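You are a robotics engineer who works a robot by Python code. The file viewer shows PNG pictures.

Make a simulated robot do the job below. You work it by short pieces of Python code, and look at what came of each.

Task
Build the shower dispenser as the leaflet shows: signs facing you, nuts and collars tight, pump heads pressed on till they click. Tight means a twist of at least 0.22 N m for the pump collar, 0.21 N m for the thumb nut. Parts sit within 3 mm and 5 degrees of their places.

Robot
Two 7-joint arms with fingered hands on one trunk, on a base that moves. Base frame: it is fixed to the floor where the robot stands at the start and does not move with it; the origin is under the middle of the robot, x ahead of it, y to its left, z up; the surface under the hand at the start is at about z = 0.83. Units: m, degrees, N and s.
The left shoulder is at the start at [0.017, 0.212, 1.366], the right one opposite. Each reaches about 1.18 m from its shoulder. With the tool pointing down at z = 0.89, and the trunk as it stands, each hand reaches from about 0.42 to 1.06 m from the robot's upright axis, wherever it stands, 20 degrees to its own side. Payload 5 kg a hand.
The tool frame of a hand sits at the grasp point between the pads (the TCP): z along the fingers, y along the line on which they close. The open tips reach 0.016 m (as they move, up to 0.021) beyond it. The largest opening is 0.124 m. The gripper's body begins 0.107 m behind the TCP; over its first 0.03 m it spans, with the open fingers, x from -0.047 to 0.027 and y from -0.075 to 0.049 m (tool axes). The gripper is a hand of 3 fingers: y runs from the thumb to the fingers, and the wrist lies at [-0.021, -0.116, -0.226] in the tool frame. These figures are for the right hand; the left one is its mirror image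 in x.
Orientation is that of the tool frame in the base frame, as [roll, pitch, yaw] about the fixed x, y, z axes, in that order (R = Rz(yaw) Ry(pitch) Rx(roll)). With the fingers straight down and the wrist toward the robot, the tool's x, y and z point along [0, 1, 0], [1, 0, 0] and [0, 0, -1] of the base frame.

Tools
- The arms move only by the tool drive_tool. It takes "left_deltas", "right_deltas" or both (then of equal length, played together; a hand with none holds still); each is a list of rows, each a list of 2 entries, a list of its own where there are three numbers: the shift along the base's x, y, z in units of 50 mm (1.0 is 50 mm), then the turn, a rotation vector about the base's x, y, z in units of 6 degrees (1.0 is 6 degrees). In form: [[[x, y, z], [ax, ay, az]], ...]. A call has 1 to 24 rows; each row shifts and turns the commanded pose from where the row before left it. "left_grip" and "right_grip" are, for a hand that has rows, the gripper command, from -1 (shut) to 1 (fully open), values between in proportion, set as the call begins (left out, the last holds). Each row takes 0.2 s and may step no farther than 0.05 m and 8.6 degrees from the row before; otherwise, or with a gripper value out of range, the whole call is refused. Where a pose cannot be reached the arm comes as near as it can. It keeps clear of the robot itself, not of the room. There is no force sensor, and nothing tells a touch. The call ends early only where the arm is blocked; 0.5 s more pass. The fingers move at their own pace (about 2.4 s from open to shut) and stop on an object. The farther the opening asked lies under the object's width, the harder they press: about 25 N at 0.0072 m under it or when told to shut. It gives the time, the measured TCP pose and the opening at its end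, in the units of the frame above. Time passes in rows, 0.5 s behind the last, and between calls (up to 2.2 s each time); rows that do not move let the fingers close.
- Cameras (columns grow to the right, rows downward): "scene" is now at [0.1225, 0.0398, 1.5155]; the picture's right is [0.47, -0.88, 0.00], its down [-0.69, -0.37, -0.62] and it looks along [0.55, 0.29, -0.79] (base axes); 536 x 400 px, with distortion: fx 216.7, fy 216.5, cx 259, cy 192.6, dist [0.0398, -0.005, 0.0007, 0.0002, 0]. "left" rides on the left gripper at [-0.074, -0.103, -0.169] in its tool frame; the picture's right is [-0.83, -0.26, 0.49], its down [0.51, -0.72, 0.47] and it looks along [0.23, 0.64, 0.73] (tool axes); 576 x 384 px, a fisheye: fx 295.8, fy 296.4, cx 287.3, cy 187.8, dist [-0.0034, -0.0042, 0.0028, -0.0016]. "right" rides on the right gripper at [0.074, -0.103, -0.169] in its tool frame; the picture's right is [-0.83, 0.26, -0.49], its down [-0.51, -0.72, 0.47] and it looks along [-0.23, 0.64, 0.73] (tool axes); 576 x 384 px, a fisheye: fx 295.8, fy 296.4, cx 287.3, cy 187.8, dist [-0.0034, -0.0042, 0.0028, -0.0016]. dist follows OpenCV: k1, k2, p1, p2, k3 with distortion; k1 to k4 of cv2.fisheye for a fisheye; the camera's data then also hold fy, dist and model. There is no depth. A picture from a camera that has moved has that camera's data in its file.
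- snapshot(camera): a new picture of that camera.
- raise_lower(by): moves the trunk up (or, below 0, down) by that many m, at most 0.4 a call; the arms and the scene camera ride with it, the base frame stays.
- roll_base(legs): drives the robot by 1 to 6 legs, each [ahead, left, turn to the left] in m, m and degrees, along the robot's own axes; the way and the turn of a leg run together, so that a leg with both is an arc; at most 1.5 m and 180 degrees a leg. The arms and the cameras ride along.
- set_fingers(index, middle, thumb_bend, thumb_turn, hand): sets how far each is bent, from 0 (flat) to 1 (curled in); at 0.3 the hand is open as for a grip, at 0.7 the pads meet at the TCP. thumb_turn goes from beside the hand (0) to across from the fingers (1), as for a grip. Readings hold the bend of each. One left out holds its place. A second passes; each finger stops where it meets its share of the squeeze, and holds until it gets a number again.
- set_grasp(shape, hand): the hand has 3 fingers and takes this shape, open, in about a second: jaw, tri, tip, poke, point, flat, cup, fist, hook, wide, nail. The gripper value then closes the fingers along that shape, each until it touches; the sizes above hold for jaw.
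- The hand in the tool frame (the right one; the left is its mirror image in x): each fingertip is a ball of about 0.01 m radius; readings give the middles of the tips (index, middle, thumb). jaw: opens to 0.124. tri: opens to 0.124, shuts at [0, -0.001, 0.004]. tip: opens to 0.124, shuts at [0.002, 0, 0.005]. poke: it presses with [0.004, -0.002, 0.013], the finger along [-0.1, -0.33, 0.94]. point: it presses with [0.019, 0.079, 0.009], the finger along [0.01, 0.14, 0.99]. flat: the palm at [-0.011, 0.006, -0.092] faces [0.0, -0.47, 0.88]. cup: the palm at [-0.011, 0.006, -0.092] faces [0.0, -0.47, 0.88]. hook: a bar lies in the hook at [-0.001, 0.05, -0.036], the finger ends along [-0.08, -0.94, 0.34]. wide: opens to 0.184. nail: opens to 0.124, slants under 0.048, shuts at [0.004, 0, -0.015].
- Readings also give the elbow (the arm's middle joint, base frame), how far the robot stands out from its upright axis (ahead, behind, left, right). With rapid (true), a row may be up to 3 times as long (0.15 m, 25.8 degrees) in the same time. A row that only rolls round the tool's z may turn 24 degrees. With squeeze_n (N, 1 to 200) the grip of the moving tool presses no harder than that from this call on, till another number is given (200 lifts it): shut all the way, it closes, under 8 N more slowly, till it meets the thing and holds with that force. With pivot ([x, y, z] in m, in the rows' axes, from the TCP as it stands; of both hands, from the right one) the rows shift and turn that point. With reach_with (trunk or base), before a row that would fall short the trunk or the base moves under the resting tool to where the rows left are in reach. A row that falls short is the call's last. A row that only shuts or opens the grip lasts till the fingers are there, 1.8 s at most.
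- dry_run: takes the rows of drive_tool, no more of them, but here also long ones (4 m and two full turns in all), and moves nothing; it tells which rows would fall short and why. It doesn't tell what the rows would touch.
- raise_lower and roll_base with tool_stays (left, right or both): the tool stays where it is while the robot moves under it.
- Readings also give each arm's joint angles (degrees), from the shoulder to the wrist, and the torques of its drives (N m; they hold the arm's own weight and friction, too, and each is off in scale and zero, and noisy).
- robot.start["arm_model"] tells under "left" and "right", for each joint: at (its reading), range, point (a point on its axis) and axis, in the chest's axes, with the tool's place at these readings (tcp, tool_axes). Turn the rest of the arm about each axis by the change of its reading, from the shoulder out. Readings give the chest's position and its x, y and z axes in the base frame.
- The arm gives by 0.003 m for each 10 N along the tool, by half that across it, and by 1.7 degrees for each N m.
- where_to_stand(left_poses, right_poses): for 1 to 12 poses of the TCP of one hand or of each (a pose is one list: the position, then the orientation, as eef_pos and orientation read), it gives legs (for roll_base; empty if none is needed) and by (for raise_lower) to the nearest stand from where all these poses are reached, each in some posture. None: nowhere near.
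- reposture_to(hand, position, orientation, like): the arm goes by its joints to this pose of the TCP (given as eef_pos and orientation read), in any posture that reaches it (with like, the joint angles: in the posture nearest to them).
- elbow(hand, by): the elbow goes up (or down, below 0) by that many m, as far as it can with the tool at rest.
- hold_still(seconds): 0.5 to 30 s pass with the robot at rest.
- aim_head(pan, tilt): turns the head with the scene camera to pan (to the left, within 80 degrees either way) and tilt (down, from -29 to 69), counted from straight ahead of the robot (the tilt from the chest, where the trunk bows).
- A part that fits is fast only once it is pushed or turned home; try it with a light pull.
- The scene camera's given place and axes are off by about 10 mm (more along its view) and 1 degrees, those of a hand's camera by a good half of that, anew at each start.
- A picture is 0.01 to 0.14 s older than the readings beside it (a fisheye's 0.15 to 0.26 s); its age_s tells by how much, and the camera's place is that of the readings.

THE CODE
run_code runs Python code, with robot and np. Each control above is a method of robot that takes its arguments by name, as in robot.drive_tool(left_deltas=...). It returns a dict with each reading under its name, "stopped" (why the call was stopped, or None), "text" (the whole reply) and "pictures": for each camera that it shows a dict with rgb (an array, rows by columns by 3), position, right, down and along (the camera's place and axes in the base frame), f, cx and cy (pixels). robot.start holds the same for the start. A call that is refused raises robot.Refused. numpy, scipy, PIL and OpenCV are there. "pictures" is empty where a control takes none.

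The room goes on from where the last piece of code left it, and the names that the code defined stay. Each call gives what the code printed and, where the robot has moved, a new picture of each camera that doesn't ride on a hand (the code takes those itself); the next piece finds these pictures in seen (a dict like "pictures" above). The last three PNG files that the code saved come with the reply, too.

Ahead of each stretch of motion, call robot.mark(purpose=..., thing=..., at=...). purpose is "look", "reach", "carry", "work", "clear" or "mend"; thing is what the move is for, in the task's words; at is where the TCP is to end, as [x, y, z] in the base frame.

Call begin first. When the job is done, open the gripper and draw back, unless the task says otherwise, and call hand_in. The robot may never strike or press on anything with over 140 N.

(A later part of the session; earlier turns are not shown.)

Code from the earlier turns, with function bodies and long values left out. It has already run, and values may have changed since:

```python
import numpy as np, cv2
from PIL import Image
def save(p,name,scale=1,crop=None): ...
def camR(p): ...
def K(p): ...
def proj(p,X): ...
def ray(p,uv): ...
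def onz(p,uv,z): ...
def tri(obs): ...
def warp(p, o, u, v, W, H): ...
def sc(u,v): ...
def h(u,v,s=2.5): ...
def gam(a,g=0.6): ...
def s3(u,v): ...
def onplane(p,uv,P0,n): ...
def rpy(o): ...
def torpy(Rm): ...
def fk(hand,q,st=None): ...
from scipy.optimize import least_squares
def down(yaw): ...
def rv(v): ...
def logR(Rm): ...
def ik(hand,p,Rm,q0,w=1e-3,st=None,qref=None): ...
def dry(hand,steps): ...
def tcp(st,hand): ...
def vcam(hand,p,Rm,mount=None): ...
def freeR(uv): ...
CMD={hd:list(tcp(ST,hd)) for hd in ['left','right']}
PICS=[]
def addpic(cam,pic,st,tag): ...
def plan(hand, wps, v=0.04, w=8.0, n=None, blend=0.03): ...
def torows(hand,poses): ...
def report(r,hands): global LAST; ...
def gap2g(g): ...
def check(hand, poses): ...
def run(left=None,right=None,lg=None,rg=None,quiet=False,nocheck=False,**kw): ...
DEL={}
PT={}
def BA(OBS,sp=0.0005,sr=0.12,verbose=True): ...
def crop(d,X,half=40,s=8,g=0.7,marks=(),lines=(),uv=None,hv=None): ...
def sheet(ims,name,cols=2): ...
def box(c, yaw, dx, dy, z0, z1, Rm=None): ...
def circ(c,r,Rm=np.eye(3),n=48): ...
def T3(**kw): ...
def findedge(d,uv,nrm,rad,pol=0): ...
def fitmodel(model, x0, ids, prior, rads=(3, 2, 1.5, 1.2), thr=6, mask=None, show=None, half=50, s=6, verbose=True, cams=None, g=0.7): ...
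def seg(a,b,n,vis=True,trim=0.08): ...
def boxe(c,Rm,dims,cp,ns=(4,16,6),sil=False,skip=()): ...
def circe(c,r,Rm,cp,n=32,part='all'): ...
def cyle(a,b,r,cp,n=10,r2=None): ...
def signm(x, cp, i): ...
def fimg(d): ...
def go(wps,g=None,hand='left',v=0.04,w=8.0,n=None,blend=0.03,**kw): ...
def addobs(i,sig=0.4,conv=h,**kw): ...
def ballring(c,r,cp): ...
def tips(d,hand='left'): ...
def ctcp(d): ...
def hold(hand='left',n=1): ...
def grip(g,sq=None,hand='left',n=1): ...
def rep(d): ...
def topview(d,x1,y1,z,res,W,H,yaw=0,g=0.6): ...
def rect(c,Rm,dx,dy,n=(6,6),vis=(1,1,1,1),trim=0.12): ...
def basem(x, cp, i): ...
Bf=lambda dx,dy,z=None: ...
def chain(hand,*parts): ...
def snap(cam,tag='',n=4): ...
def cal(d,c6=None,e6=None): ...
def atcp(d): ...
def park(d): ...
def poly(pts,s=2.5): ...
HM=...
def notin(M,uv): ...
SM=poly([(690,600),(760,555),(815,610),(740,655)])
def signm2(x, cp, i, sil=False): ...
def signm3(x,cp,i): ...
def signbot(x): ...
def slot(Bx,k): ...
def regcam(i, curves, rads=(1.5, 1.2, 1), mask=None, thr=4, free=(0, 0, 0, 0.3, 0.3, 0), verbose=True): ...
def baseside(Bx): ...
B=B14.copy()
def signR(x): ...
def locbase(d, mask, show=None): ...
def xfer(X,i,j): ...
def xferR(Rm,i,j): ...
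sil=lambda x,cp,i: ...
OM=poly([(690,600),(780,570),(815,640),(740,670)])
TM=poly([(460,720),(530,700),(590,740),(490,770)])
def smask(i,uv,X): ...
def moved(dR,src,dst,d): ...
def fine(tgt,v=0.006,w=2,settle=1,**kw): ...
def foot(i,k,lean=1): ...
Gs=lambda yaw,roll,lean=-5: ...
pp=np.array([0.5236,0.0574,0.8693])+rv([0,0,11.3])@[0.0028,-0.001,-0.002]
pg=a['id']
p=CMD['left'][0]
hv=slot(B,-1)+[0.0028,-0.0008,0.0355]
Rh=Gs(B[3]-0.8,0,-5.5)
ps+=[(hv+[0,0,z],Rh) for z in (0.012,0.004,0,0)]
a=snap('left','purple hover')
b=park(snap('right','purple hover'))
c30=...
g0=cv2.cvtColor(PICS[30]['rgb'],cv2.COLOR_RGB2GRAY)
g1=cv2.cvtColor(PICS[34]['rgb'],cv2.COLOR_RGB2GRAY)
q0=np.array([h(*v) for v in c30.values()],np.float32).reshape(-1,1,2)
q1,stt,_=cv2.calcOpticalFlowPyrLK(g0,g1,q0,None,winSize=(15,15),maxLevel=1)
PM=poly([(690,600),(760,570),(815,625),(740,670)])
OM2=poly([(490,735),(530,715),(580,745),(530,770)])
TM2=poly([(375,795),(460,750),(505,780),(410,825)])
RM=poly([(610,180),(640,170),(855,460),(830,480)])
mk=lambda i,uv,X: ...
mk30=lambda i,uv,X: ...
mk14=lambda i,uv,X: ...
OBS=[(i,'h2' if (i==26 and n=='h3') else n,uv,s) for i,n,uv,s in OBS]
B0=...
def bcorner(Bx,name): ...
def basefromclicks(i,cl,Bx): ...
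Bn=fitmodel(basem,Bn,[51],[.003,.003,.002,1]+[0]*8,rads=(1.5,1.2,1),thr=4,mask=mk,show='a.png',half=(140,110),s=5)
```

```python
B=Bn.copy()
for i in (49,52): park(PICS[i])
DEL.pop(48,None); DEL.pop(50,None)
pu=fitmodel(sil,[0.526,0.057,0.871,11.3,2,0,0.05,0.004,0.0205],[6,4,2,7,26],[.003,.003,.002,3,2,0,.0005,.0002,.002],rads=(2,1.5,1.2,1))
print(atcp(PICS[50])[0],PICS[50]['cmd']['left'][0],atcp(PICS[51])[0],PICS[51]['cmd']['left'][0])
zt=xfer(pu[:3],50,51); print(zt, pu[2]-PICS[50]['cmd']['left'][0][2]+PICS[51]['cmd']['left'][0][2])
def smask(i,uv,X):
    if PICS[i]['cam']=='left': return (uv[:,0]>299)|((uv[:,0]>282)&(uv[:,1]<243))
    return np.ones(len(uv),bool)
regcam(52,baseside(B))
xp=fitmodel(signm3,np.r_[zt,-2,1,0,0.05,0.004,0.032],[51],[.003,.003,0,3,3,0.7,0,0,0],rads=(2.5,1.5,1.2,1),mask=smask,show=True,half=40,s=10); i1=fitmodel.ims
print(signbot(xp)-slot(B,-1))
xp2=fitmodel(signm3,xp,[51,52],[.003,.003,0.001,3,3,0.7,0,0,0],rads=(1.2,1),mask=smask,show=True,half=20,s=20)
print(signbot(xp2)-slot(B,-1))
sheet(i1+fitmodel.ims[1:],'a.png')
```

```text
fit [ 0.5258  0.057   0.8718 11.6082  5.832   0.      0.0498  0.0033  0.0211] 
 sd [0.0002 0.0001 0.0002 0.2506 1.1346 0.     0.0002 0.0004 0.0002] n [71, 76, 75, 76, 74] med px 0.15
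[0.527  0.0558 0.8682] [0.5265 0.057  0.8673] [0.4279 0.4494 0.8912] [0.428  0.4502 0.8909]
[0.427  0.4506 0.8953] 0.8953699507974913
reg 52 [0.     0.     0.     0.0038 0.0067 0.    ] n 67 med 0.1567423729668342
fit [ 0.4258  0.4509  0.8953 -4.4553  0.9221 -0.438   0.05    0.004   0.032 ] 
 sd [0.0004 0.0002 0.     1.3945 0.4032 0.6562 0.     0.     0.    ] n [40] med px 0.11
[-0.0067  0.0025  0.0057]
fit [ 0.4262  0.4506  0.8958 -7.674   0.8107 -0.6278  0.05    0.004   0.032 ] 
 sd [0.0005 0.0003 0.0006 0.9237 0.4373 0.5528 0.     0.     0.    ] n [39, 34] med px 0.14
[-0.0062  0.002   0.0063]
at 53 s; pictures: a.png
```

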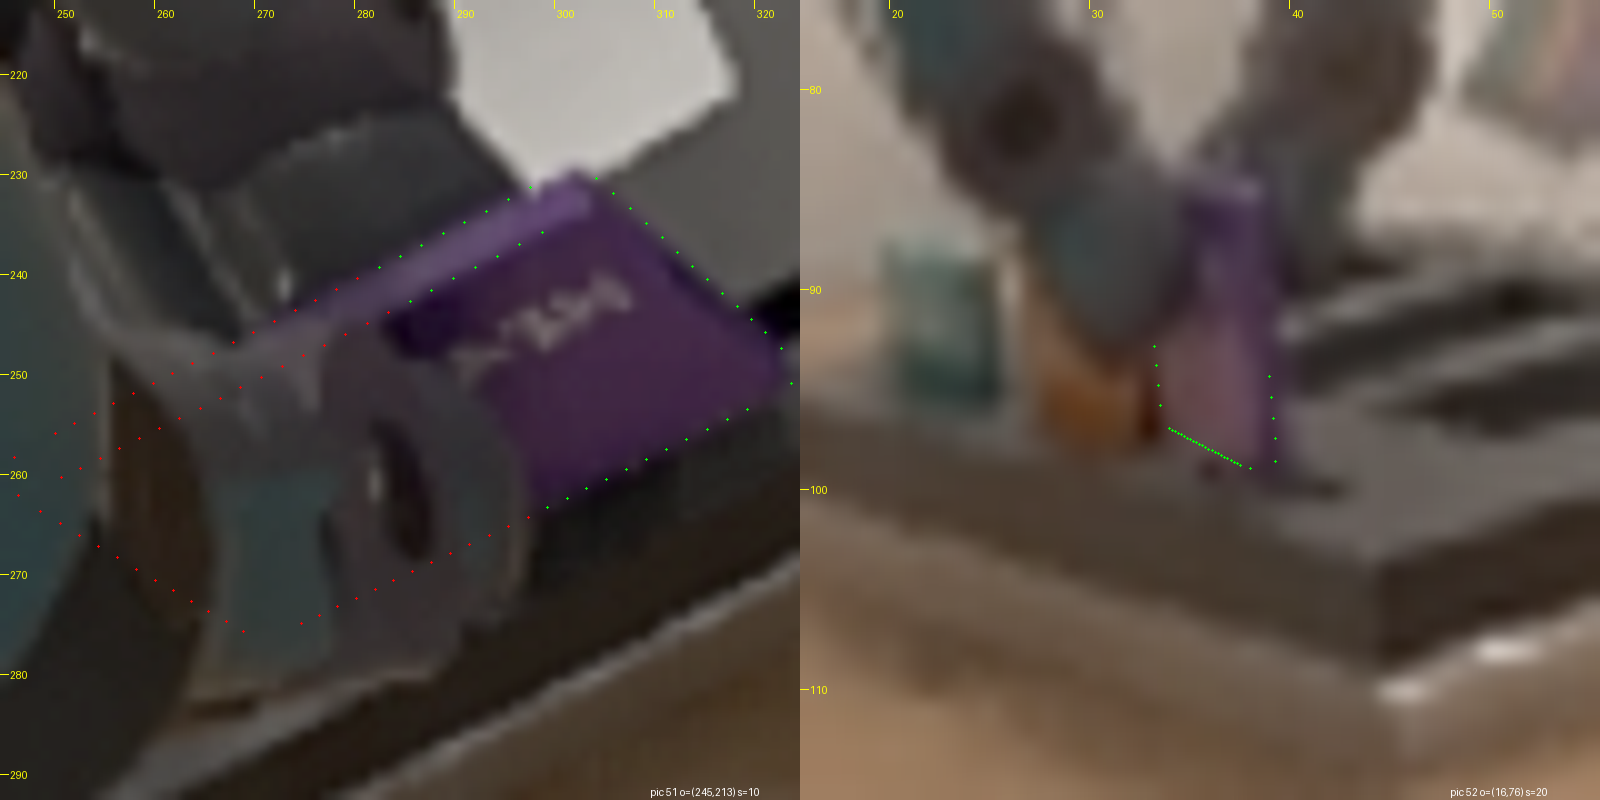

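```python
def smask(i,uv,X):
    if PICS[i]['cam']=='left': return (uv[:,0]>299)|((uv[:,0]>272)&(uv[:,1]<244.5))
    return np.ones(len(uv),bool)
xp=fitmodel(signm3,xp*[1,1,1,1,1,0,1,1,1],[51],[.003,.003,0,3,3,0,0,0,0],rads=(1.2,1),mask=smask)
x=xp.copy(); x[3]=(x[3]-4.0)/2; ref=51; print(signbot(x)-slot(B,-1))
dR=rv([0,0,B[3]])@signR(x).T
tp,tR=moved(dR,signbot(x),slot(B,-1)+[-0.0003,0,0.002],PICS[51])
p,Rm=CMD['left']
ps=plan('left',[(tp+[0,0,0.005],tR)],v=0.004,w=2,blend=0.0005)+[(tp+[0,0,z],tR) for z in (0.002,0,0)]
run(ps)
a=snap('left','purple at slot'); b=park(snap('right','purple at slot'))
locbase(a,mk); pb=slot(B,-1)
print(xfer(signbot(x),ref,a['id'])-pb); foot(a['id'],-1)
sheet([crop(a,pb+[0,-0.012,0.005],30,13,g=0.4,lines=[l[0] for l in rect(pb,rv([0,0,B[3]]),B[11],B[10],trim=0)]),crop(b,pb,20,20)],'a.png')
```

```text
fit [ 0.4257  0.4509  0.8953 -3.8051  0.8665 -0.      0.05    0.004   0.032 ] 
 sd [0.0002 0.0001 0.     0.9928 0.387  0.     0.     0.     0.    ] n [45] med px 0.1
[-0.0068  0.0027  0.0057]
left t 53.8 pos [0.4337 0.4463 0.8878] err mm [-0.5 -1.4  0.6] ori [173.6, 0.0, 90.4] err [ 0.02 -0.03 -0.07] gap 0.0028 elbow [-0.1131, 0.6291, 1.1667]
pic 53 left purple at slot
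pic 54 right purple at slot
reg 53 [ 0.0008  0.0005  0.0003  0.0553 -0.0979 -0.0877] n 80 med 0.11094873852801093
[0.0001 0.0006 0.0025]
foot if on surface [0.0021 0.0014 0.    ] [-1.4615  0.194  -0.1259]
at 54 s; pictures: scene, a.png
```

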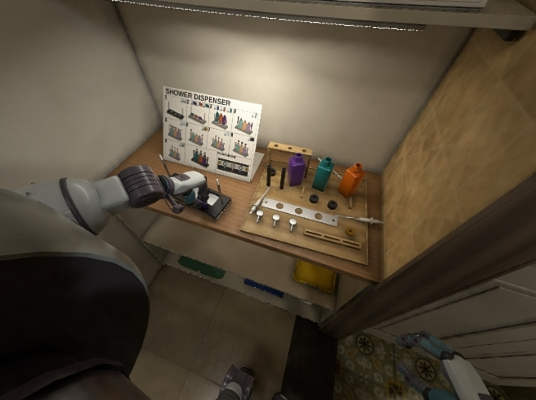

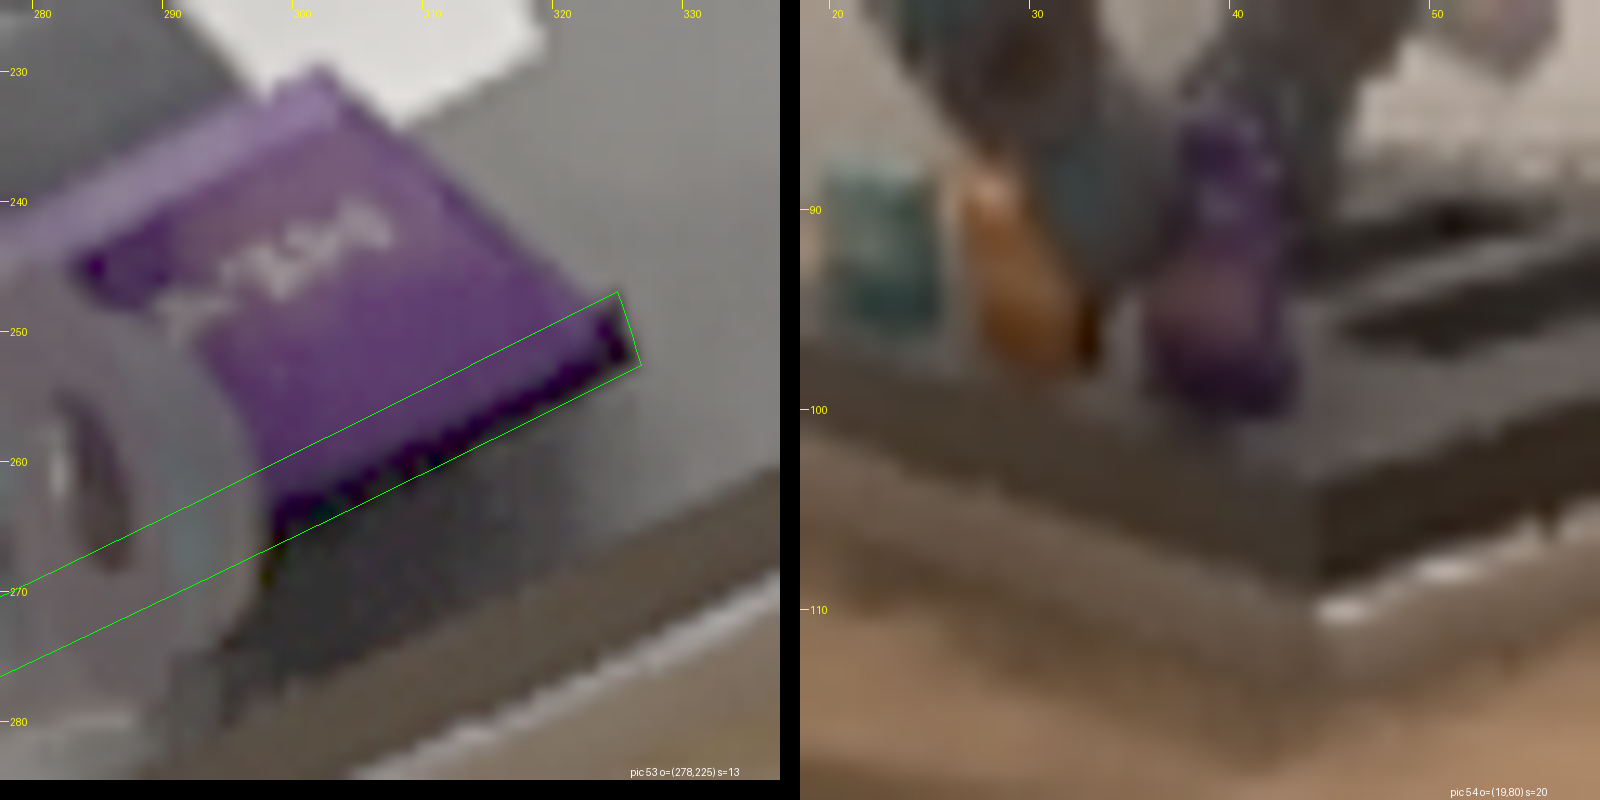

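```python
p,Rm=CMD['left']; R2=rv([0,0,0.4])@Rm
run([(p+[-0.0013,-0.0012,0.0005],R2),(p+[-0.0012,-0.001,0],R2),(p+[-0.001,-0.0009,-0.002],R2),(p+[-0.001,-0.0009,-0.004],R2),(p+[-0.001,-0.0009,-0.0055],R2),(p+[-0.001,-0.0009,-0.0055],R2)])
a=snap('left','purple in'); b=park(snap('right','purple in'))
locbase(a,mk)
print(xfer(signbot(x),ref,a['id'])-pb); foot(a['id'],-1)
sheet([crop(a,pb+[0,-0.012,0.005],30,13,g=0.4),crop(b,pb,20,20)],'a.png')
```

```text
left t 55.1 pos [0.4325 0.446  0.8841] err mm [-0.7 -0.8  2.4] ori [173.6, 0.0, 90.4] err [ 0.02 -0.03 -0.47] gap 0.0028 elbow [-0.1166, 0.6251, 1.1627]
pic 55 left purple in
pic 56 right purple in
reg 55 [ 0.0007 -0.      0.0001 -0.0695 -0.0348 -0.0733] n 76 med 0.10468309628251389
[-0.0011 -0.0001 -0.0024]
foot if on surface [-0.0001  0.0007  0.    ] [-0.9379  1.6983 -0.1555]
at 55 s; pictures: scene, a.png
```

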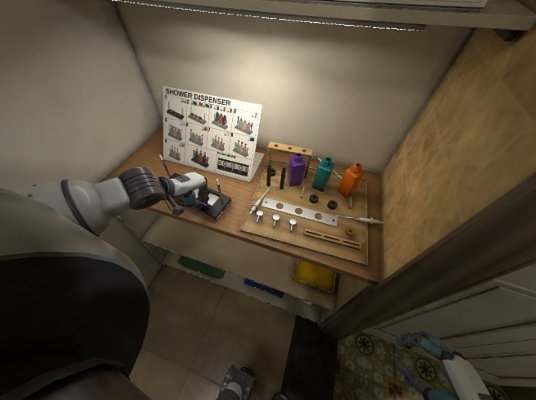

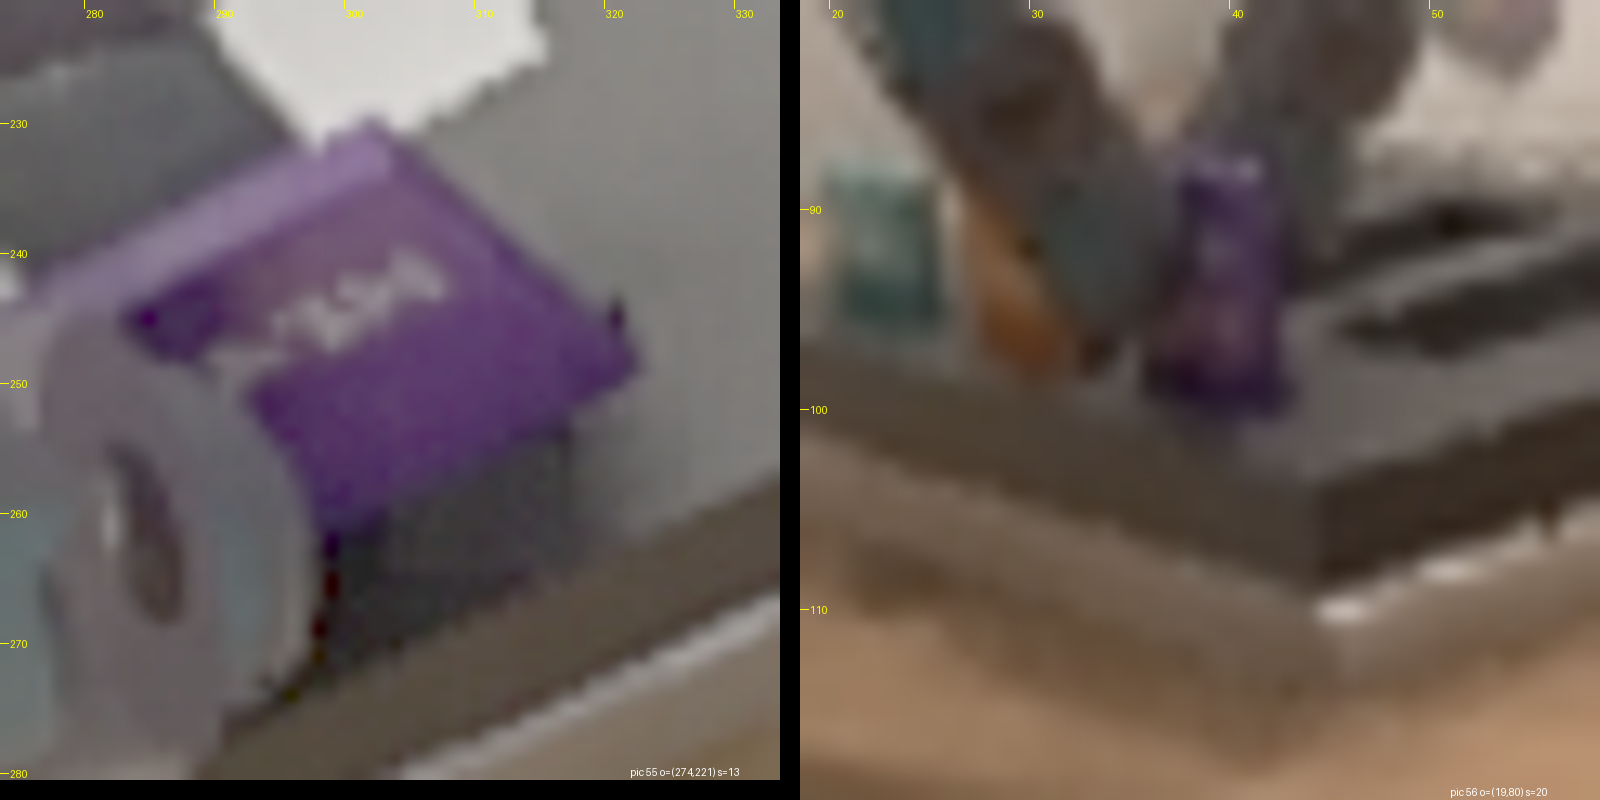

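```python
p,Rm=CMD['left']
run([(p+[0.0003,0,-z],Rm) for z in (0.003,0.006,0.0082,0.0082)])
a=snap('left','purple home'); locbase(a,mk); print(xfer(signbot(x),ref,a['id'])-pb)
robot.mark(purpose='clear',thing='purple sign',at=[0.43,0.45,1.0])
grip(0.022)
a1=snap('left','purple released'); b=park(snap('right','purple released'))
for n in ['purple','teal','orange','sl1','sl2','h2','nut','nut2','col1','col2','col3','head1','rodR','rodL']: print(n,PT[n])
def botm(x,cp,i):
    # x,y,zbottom,yaw,w,hshoulder,htop,rneck,bevel, tiltx, tilty
    Rm=rv([x[9],x[10],0])@rv([0,0,x[3]]); c=np.array(x[:3]); w=x[4]; bv=x[8]; L=[]
    # silhouette of rounded vertical edges
    cl=Rm.T@(cp-c); cs=[np.array([sx,sy,0])*(w/2-bv) for sx in(-1,1) for sy in(-1,1)]
    d=-cl*[1,1,0]; d/=np.linalg.norm(d); s=np.array([-d[1],d[0],0])
    ang=[((k-cl)@s)/((k-cl)@d) for k in cs]
    for k,sg in ((cs[int(np.argmax(ang))],1),(cs[int(np.argmin(ang))],-1)):
        o=k+sg*s*bv; L.append(seg(c+Rm@(o+[0,0,0.005]),c+Rm@(o+[0,0,x[5]-0.005]),20))
    bx=boxe(c+Rm[:,2]*x[5]/2,Rm,[w,w,x[5]],cp,ns=(10,10,2),sil=True)
    L+=bx[:8]
    top=c+Rm[:,2]*x[6]
    L+=cyle(c+Rm[:,2]*(x[6]-0.016),top,x[7],cp,6); L.append(circe(top,x[7],Rm,cp,24,'far'))
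    return L
sheet([topview(PICS[i],0.85,0.28,0.95,0.0005,700,360,g=0.8) for i in (2,6)]+[crop(a1,pb,45,6,g=0.5),crop(b,slot(B,0),30,9)],'a.png')
```

```text
left t 56.0 pos [0.4333 0.4466 0.8754] err mm [-0.2 -0.2  1.9] ori [173.6, 0.0, 90.4] err [ 0.02 -0.03 -0.47] gap 0.0009 elbow [-0.1139, 0.6234, 1.1569]
pic 57 left purple home
reg 57 [ 0.0001 -0.0006  0.0002 -0.0028 -0.188  -0.0913] n 69 med 0.08566741126878237
[-0.0004 -0.0003 -0.0107]
left t 57.6 pos [0.4332 0.446  0.8744] err mm [-0.3 -0.8  0.9] ori [173.8, 0.0, 91.0] err [0.01 0.17 0.13] gap 0.0206 elbow [-0.1143, 0.6227, 1.1537]
tips [[-0.008, 0.02, 0.0049], [0.0151, 0.0211, 0.0046], [0.0001, -0.0215, 0.004]] bend [0.63, 0.63, 0.63, 1.0]
pic 58 left purple released
pic 59 right purple released
purple [0.7216 0.2083 0.9826]
teal [0.7478 0.1084 0.9829]
orange [0.7659 0.0079 0.9833]
sl1 [0.6566 0.2924 0.9439]
sl2 [0.6673 0.2385 0.9444]
h2 [0.5913 0.1358 0.8438]
nut [ 0.5897 -0.0478  0.8553]
nut2 [ 0.8503 -0.0183  0.8493]
col1 [0.7212 0.3089 0.8534]
col2 [0.6703 0.1054 0.8542]
col3 [0.6748 0.0363 0.8548]
head1 [0.5072 0.2518 0.8592]
rodR [0.4743 0.3958 0.9851]
rodL [0.4848 0.6468 0.9842]
Traceback (most recent call last):
  File "code59", line 23, in <module>
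    sheet([topview(PICS[i],0.85,0.28,0.95,0.0005,700,360,g=0.8) for i in (2,6)]+[crop(a1,pb,45,6,g=0.5),crop(b,slot(B,0),30,9)],'a.png')
           ~~~~~~~^^^^^^^^^^^^^^^^^^^^^^^^^^^^^^^^^^^^^^^^^^^^^
  File "code21", line 4, in topview
    Rz=rv([0,0,yaw]); im=Image.fromarray(gam(warp(cal(d),[x1,y1,z],Rz@[0,-res,0],Rz@[-res,0,0],W,H),g)); return im
                                             ~~~~^^^^^^^^^^^^^^^^^^^^^^^^^^^^^^^^^^^^^^^^^^^^^^^^^^
  File "code2", line 41, in warp
    return cv2.remap(p['rgb'],m[...,0],m[...,1],cv2.INTER_CUBIC)
                     ~^^^^^^^
KeyError: 'rgb'
at 58 s; pictures: scene
```

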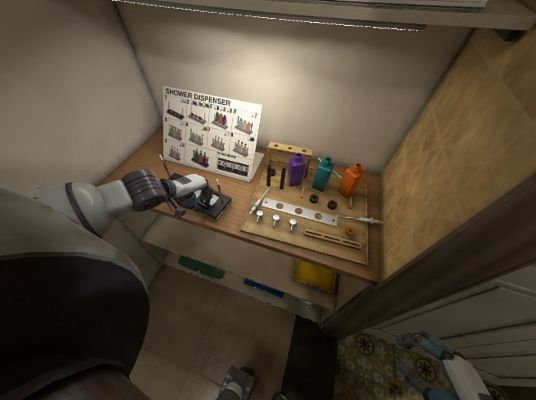

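```python
def topview(d,x1,y1,z,res,W,H,yaw=0,g=0.6):
    Rz=rv([0,0,yaw]); c=cal(d); c['rgb']=d['rgb']; return Image.fromarray(gam(warp(c,[x1,y1,z],Rz@[0,-res,0],Rz@[-res,0,0],W,H),g))
sheet([topview(PICS[i],0.85,0.28,0.957,0.0005,700,360,g=0.8) for i in (2,6)]+[crop(a1,pb,55,6,hv=30,g=0.5),crop(b,slot(B,0),38,9,hv=20)],'a.png')
```

```text
at 58 s; pictures: a.png
```

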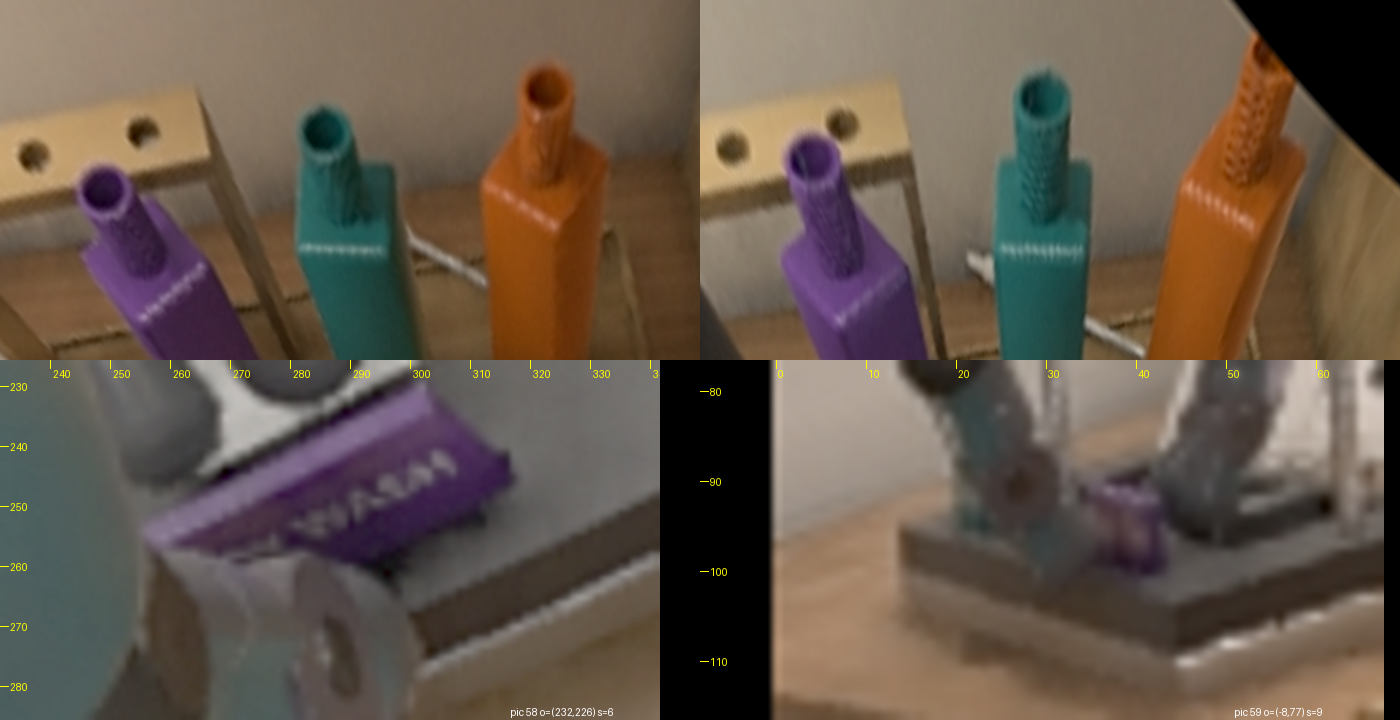

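```python
pr=[.003,.003,.002,4,.002,.003,.003,.001,.001,0,0]
ZT=0.841
bt=fitmodel(botm,[0.7478,0.1084,ZT,-2,0.049,0.118,0.142,0.012,0.003,0,0],[3,6,2,4,7,1],pr,rads=(2.5,1.5,1.2,1),show='a.png',half=62,s=4)
bo=fitmodel(botm,np.r_[0.7659,0.0079,bt[2],-35,bt[4:]],[9,6,2,4,7,26],pr,rads=(2.5,1.5,1.2,1),show='b.png',half=62,s=4)
bp=fitmodel(botm,np.r_[0.7216,0.2083,bt[2],40,bt[4:]],[3,6,2,4,7,1],pr,rads=(2.5,1.5,1.2,1),show='c.png',half=62,s=4)
```

```text
fit [ 0.7483  0.1084  0.8404 -2.6476  0.0481  0.1153  0.142   0.0125  0.0036  0.      0.    ] 
 sd [0.0001 0.0001 0.0002 0.2828 0.0002 0.0003 0.0003 0.0001 0.0005 0.     0.    ] n [99, 99, 89, 89, 102, 101] med px 0.21
fit [  0.7654   0.0077   0.841  -33.7922   0.0473   0.1159   0.1422   0.0121   0.0019   0.       0.    ] 
 sd [0.0002 0.0001 0.0003 0.4534 0.0005 0.0004 0.0003 0.0001 0.0009 0.     0.    ] n [94, 85, 98, 89, 100, 70] med px 0.23
fit [ 0.722   0.2084  0.8403 40.142   0.0487  0.1143  0.1425  0.0123  0.0037  0.      0.    ] 
 sd [0.0001 0.0001 0.0003 0.2531 0.0002 0.0004 0.0003 0.0001 0.0005 0.     0.    ] n [89, 97, 94, 96, 103, 94] med px 0.22
at 58 s; pictures: a.png, b.png, c.png
```

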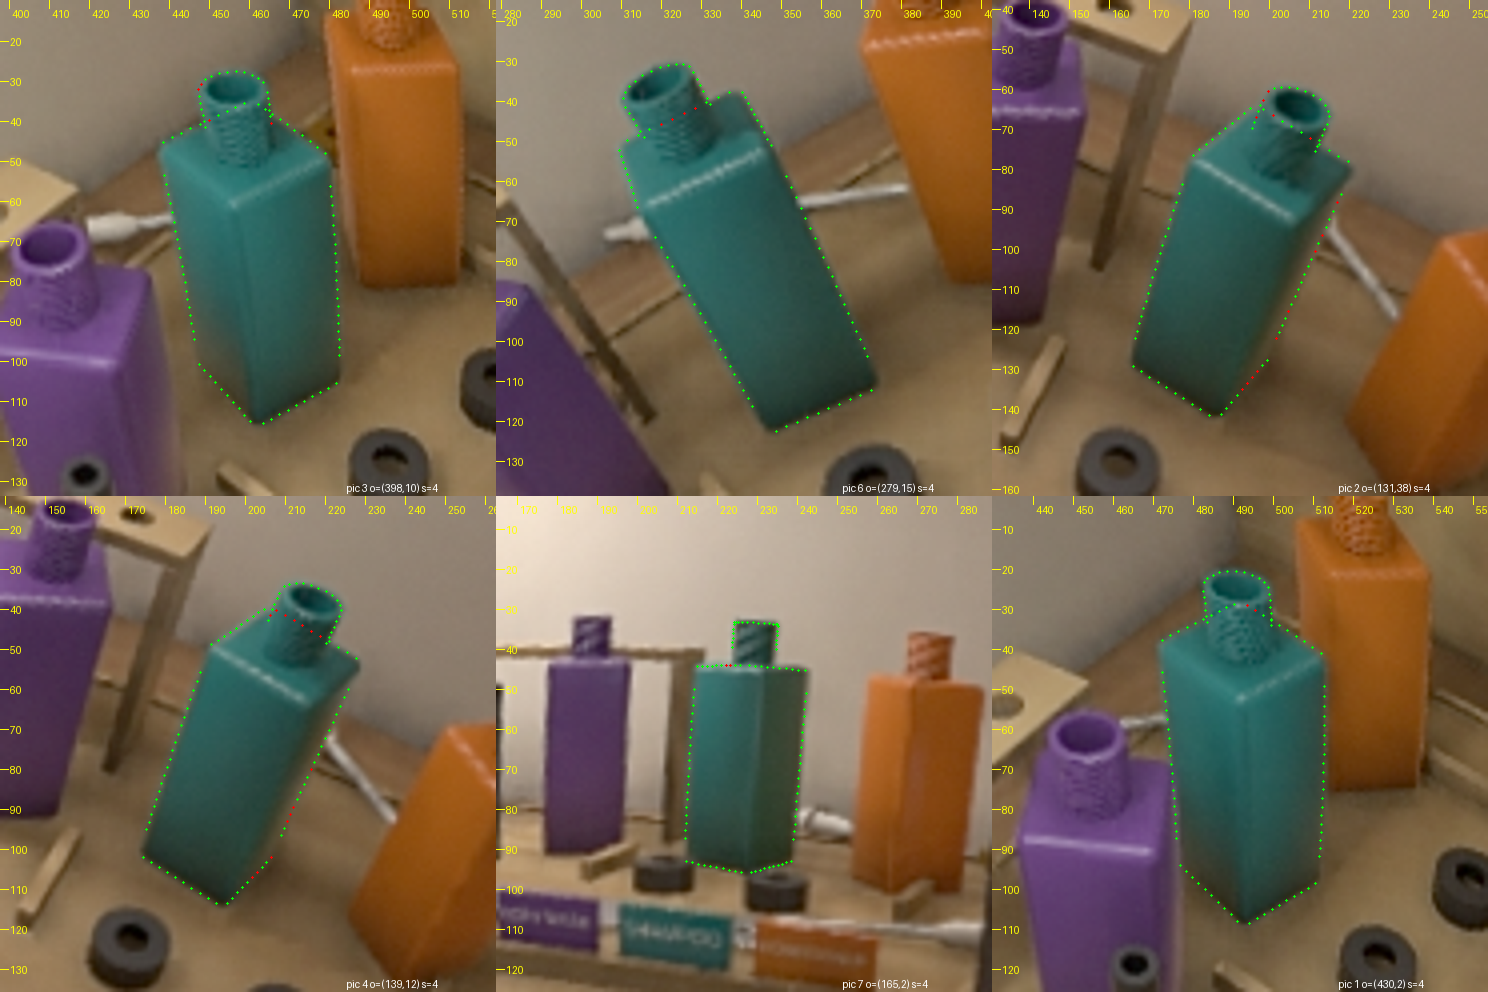

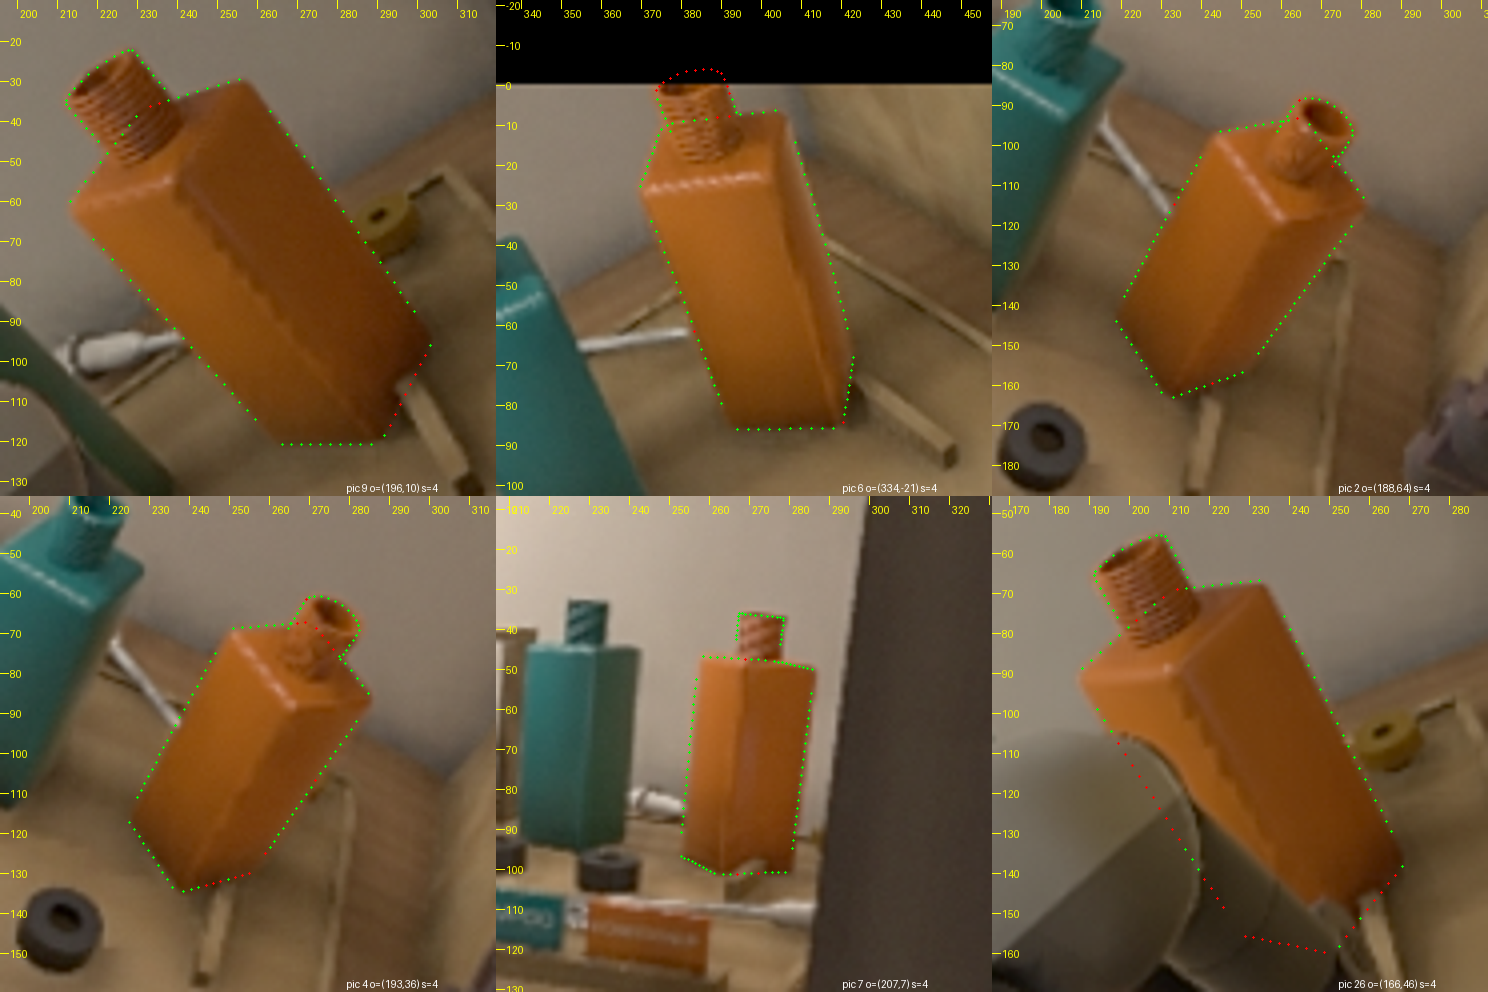

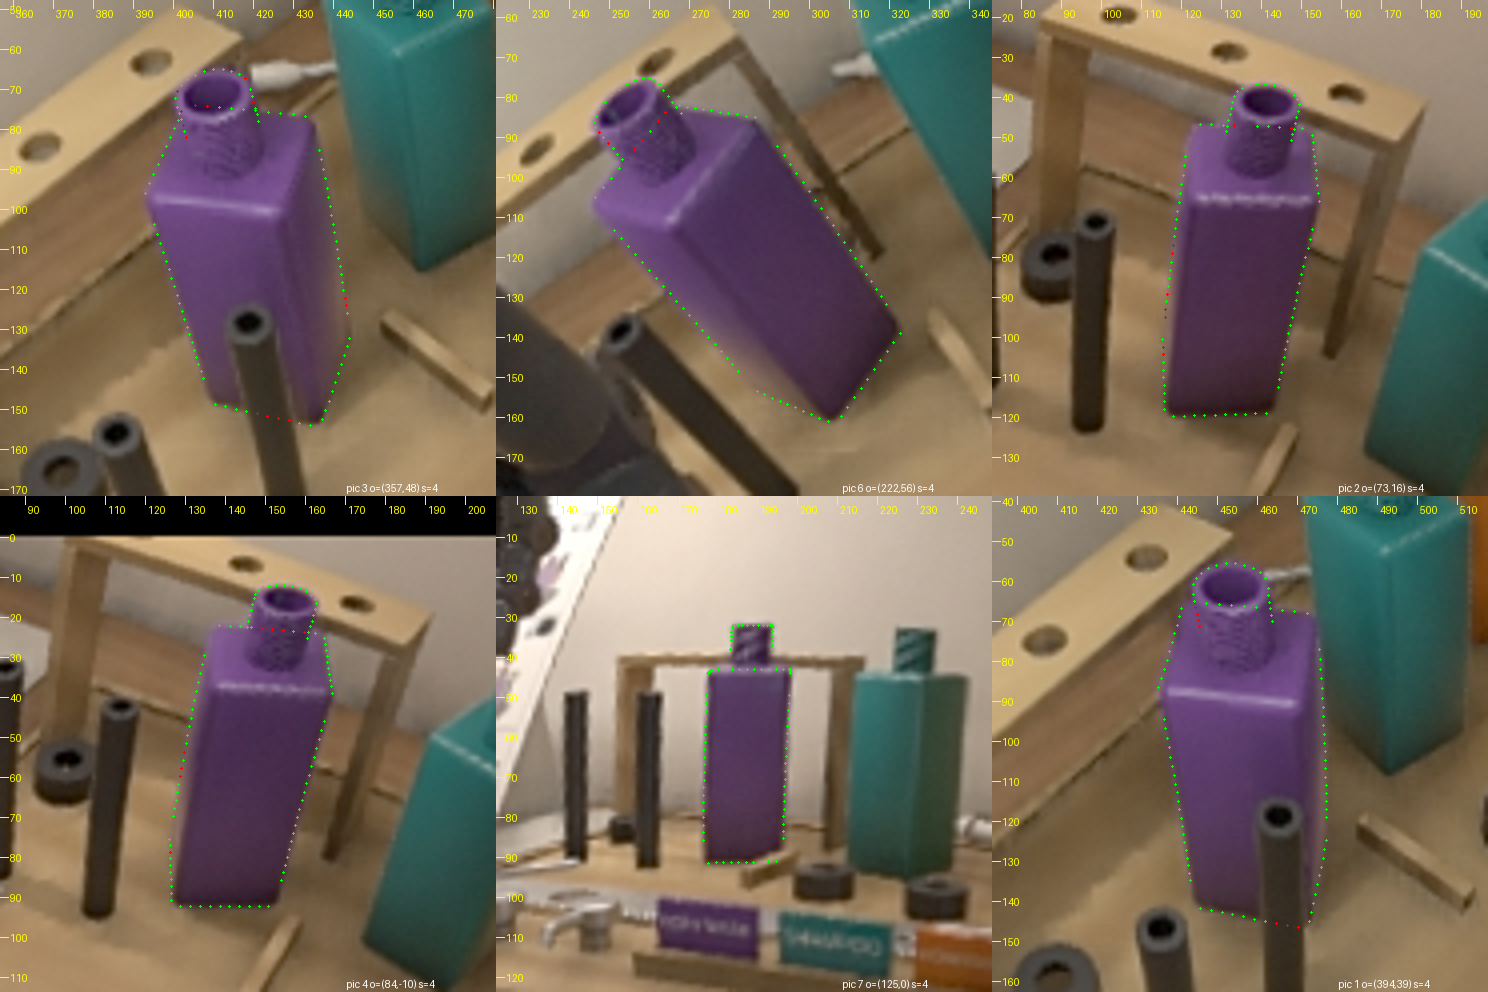

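```python
def Gn(yaw,lean=-2.5): return rv([0,0,yaw-90])@rv([0,lean,0])@down(90)
def tcpfor(pt,Rm,off): return np.array(pt)-Rm@np.array(off)
def descend(pt,Rm,zs): return [(np.array(pt)+[0,0,z],Rm) for z in zs]
Rt=Gn(88); pt=tcpfor([bt[0],bt[1],0.9712],Rt,[0.004,0.0005,0.0043])
robot.mark(purpose='reach',thing='teal bottle',at=pt.tolist())
p,Rm=CMD['left']
ps=plan('left',[(p+[0,0,0.155],None),([0.58,0.27,1.04],Rt),(pt+[0,0,0.06],None),(pt+[0,0,0.035],None)],v=0.045,blend=0.02)
ps+=descend(pt,Rt,(0.035,))
print(len(ps),[np.round(q[0],3).tolist() for q in ps[:7]])
run(ps,lg=gap2g(0.05))
a=snap('left','over teal bottle'); b=park(snap('right','over teal bottle')); c=snap('scene')
save(a,'l.png',2.5); sheet([crop(b,pt,35,10),crop(c,B[:3],45,8)],'a.png')
```

```text
17 [[0.433, 0.447, 0.895], [0.433, 0.447, 0.939], [0.433, 0.447, 0.982], [0.436, 0.444, 1.022], [0.459, 0.416, 1.03], [0.486, 0.383, 1.033], [0.513, 0.35, 1.035]]
left t 62.0 pos [0.7478 0.1025 1.0121] err mm [ 0.4 -1.9  1.6] ori [177.4, 0.0, 88.1] err [-0.  -0.1  0.1] gap 0.0478 elbow [0.4216, 0.4492, 1.462]
pic 60 left over teal bottle
pic 61 right over teal bottle
pic 62 scene
at 62 s; pictures: scene, l.png, a.png
```

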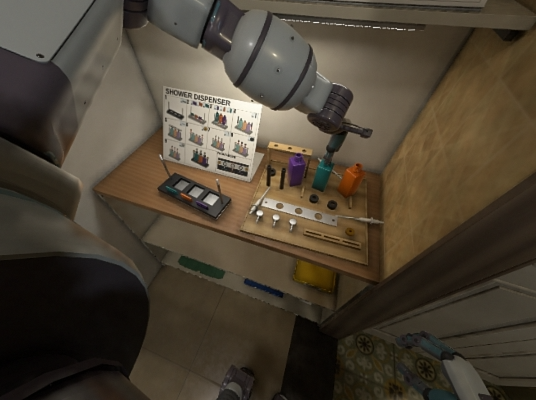

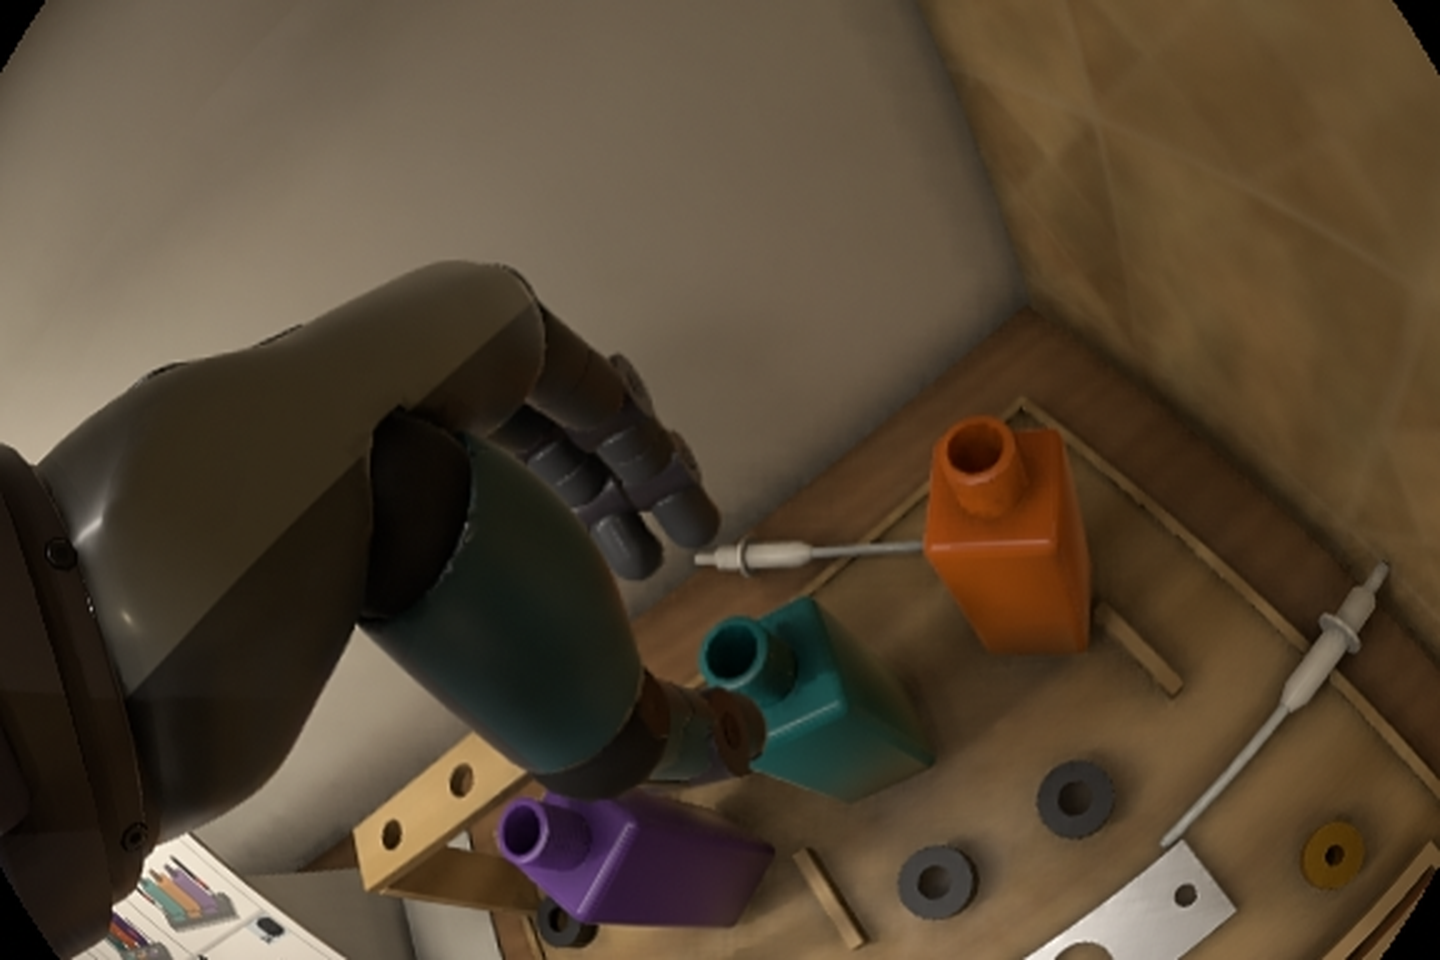

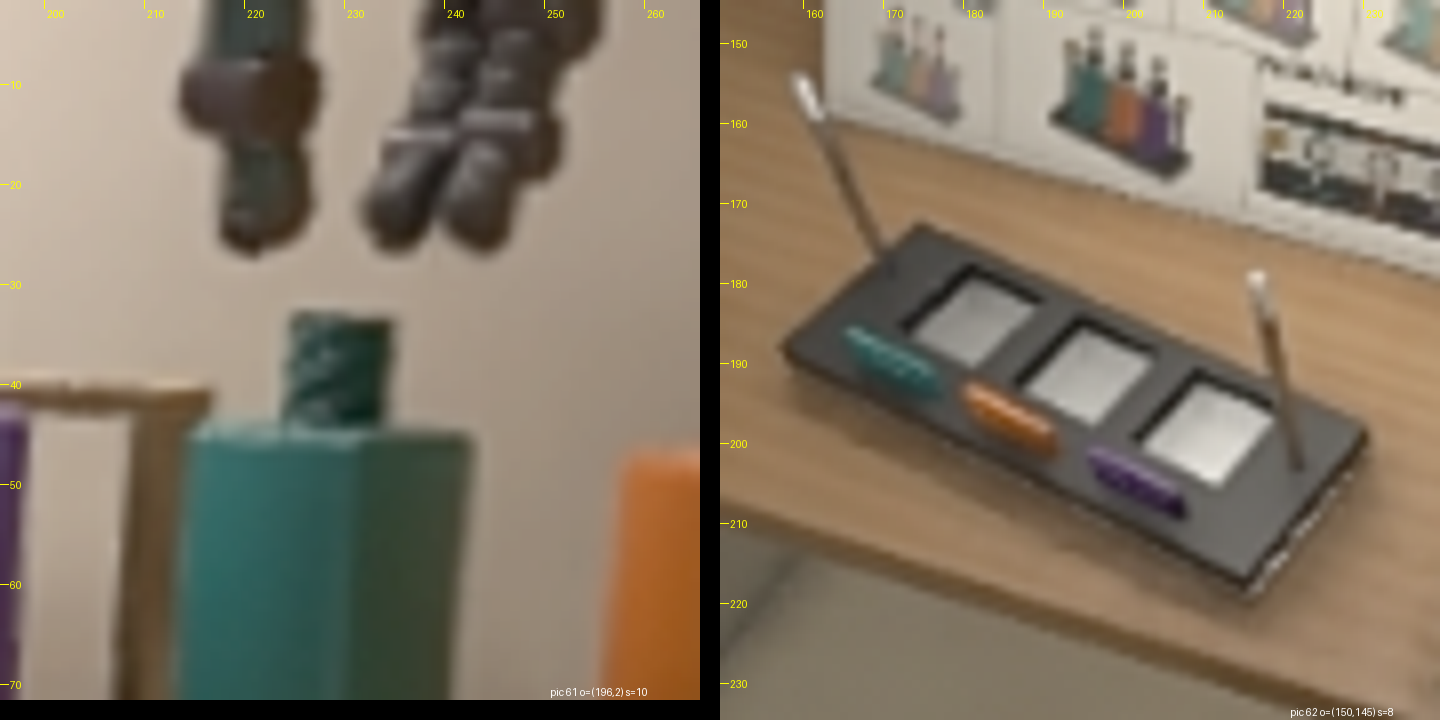

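```python
addobs(60,teal=(733,652),orange=(974,447),purple=(522,829),r2=(392,834),r3=(461,780),col2=(934,879),col3=(1074,796),holeR=(1185,895),nut=(1334,855))
BA(OBS,sp=0.0007,sr=0.1,verbose=False)
for n in ['purple','teal','orange','r2','r3']: print(n,PT[n])
def neckm(x,cp,i):
    return [circe(x[:3],x[3],np.eye(3),cp,32),circe(x[:3],x[4],np.eye(3),cp,32,'far')]
nk=fitmodel(neckm,np.r_[PT['teal'],0.0088,0.0122],[60],[.002,.002,0,.001,.001],rads=(2,1.5,1),show='a.png',half=30,s=10)
print(atcp(PICS[60])[0]-PICS[60]['cmd']['left'][0],DEL[60])
```

```text
scene [-0.0023 -0.0002  0.0115  0.5958 -0.5275 -0.1026] sd [0.0044 0.0054 0.0031 0.3741 0.2747 0.1648]
left [ 0.0019  0.0033 -0.0065  0.0163  0.008  -0.1288] sd [0.0021 0.0025 0.0023 0.1281 0.1123 0.0835]
right [-0.0001 -0.0048 -0.0031  0.1266  0.0639  0.9115] sd [0.0024 0.0029 0.0024 0.1982 0.1809 0.1275]
0 rms 0.25 [ 0.      0.     -0.      0.0057 -0.0035  0.004 ] []
1 rms 0.36 [ 0.0002 -0.0007 -0.0001 -0.0303  0.0102  0.0458] [('r2', [1.3, 0.0])]
2 rms 0.44 [-0.0006 -0.      0.0001  0.0387  0.0701 -0.0013] [('r2', [-1.5, -1.1])]
3 rms 0.28 [-0.0001  0.0002 -0.0006 -0.031  -0.0165  0.0404] []
4 rms 0.58 [ 0.0005  0.0002 -0.0002  0.0027 -0.036   0.025 ] [('r2', [-1.8, -1.1]), ('r3', [-1.2, -0.4])]
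6 rms 0.44 [-0.0007 -0.0004  0.0001 -0.0611  0.0161  0.0073] [('r2', [-1.9, 0.2])]
7 rms 0.14 [ 0.0002 -0.0001  0.0001 -0.0063 -0.0187 -0.0605] []
9 rms 0.29 [-0.0001 -0.0003  0.0002  0.0189  0.0007  0.0127] []
14 rms 0.22 [ 0.0006  0.0005 -0.0005  0.06    0.0211  0.0857] []
26 rms 0.39 [ 0.0001  0.     -0.0001  0.0121 -0.0453  0.061 ] []
34 rms 0.31 [-0.0001  0.0002  0.0003  0.056  -0.0611 -0.0375] []
51 rms 0.21 [-0.0002 -0.0003  0.0004  0.0461 -0.0419 -0.0179] []
60 rms 11.45 [ 0.0002  0.0006  0.     -0.057   0.1236 -0.2511] [('teal', [-1.4, 0.3]), ('r2', [23.1, -17.4]), ('r3', [30.2, -24.7])]
purple [0.7208 0.2083 0.9815]
teal [0.7457 0.1083 0.9826]
orange [0.7638 0.0079 0.9832]
r2 [0.7588 0.2599 0.9663]
r3 [0.7731 0.2061 0.9636]
fit [0.7457 0.1076 0.9826 0.0095 0.0124] 
 sd [0.0001 0.0001 0.     0.0001 0.0001] n [48] med px 0.13
[ 0.0001 -0.0017  0.0017] [ 0.0002  0.0006  0.     -0.057   0.1236 -0.2511]
at 62 s; pictures: a.png
```

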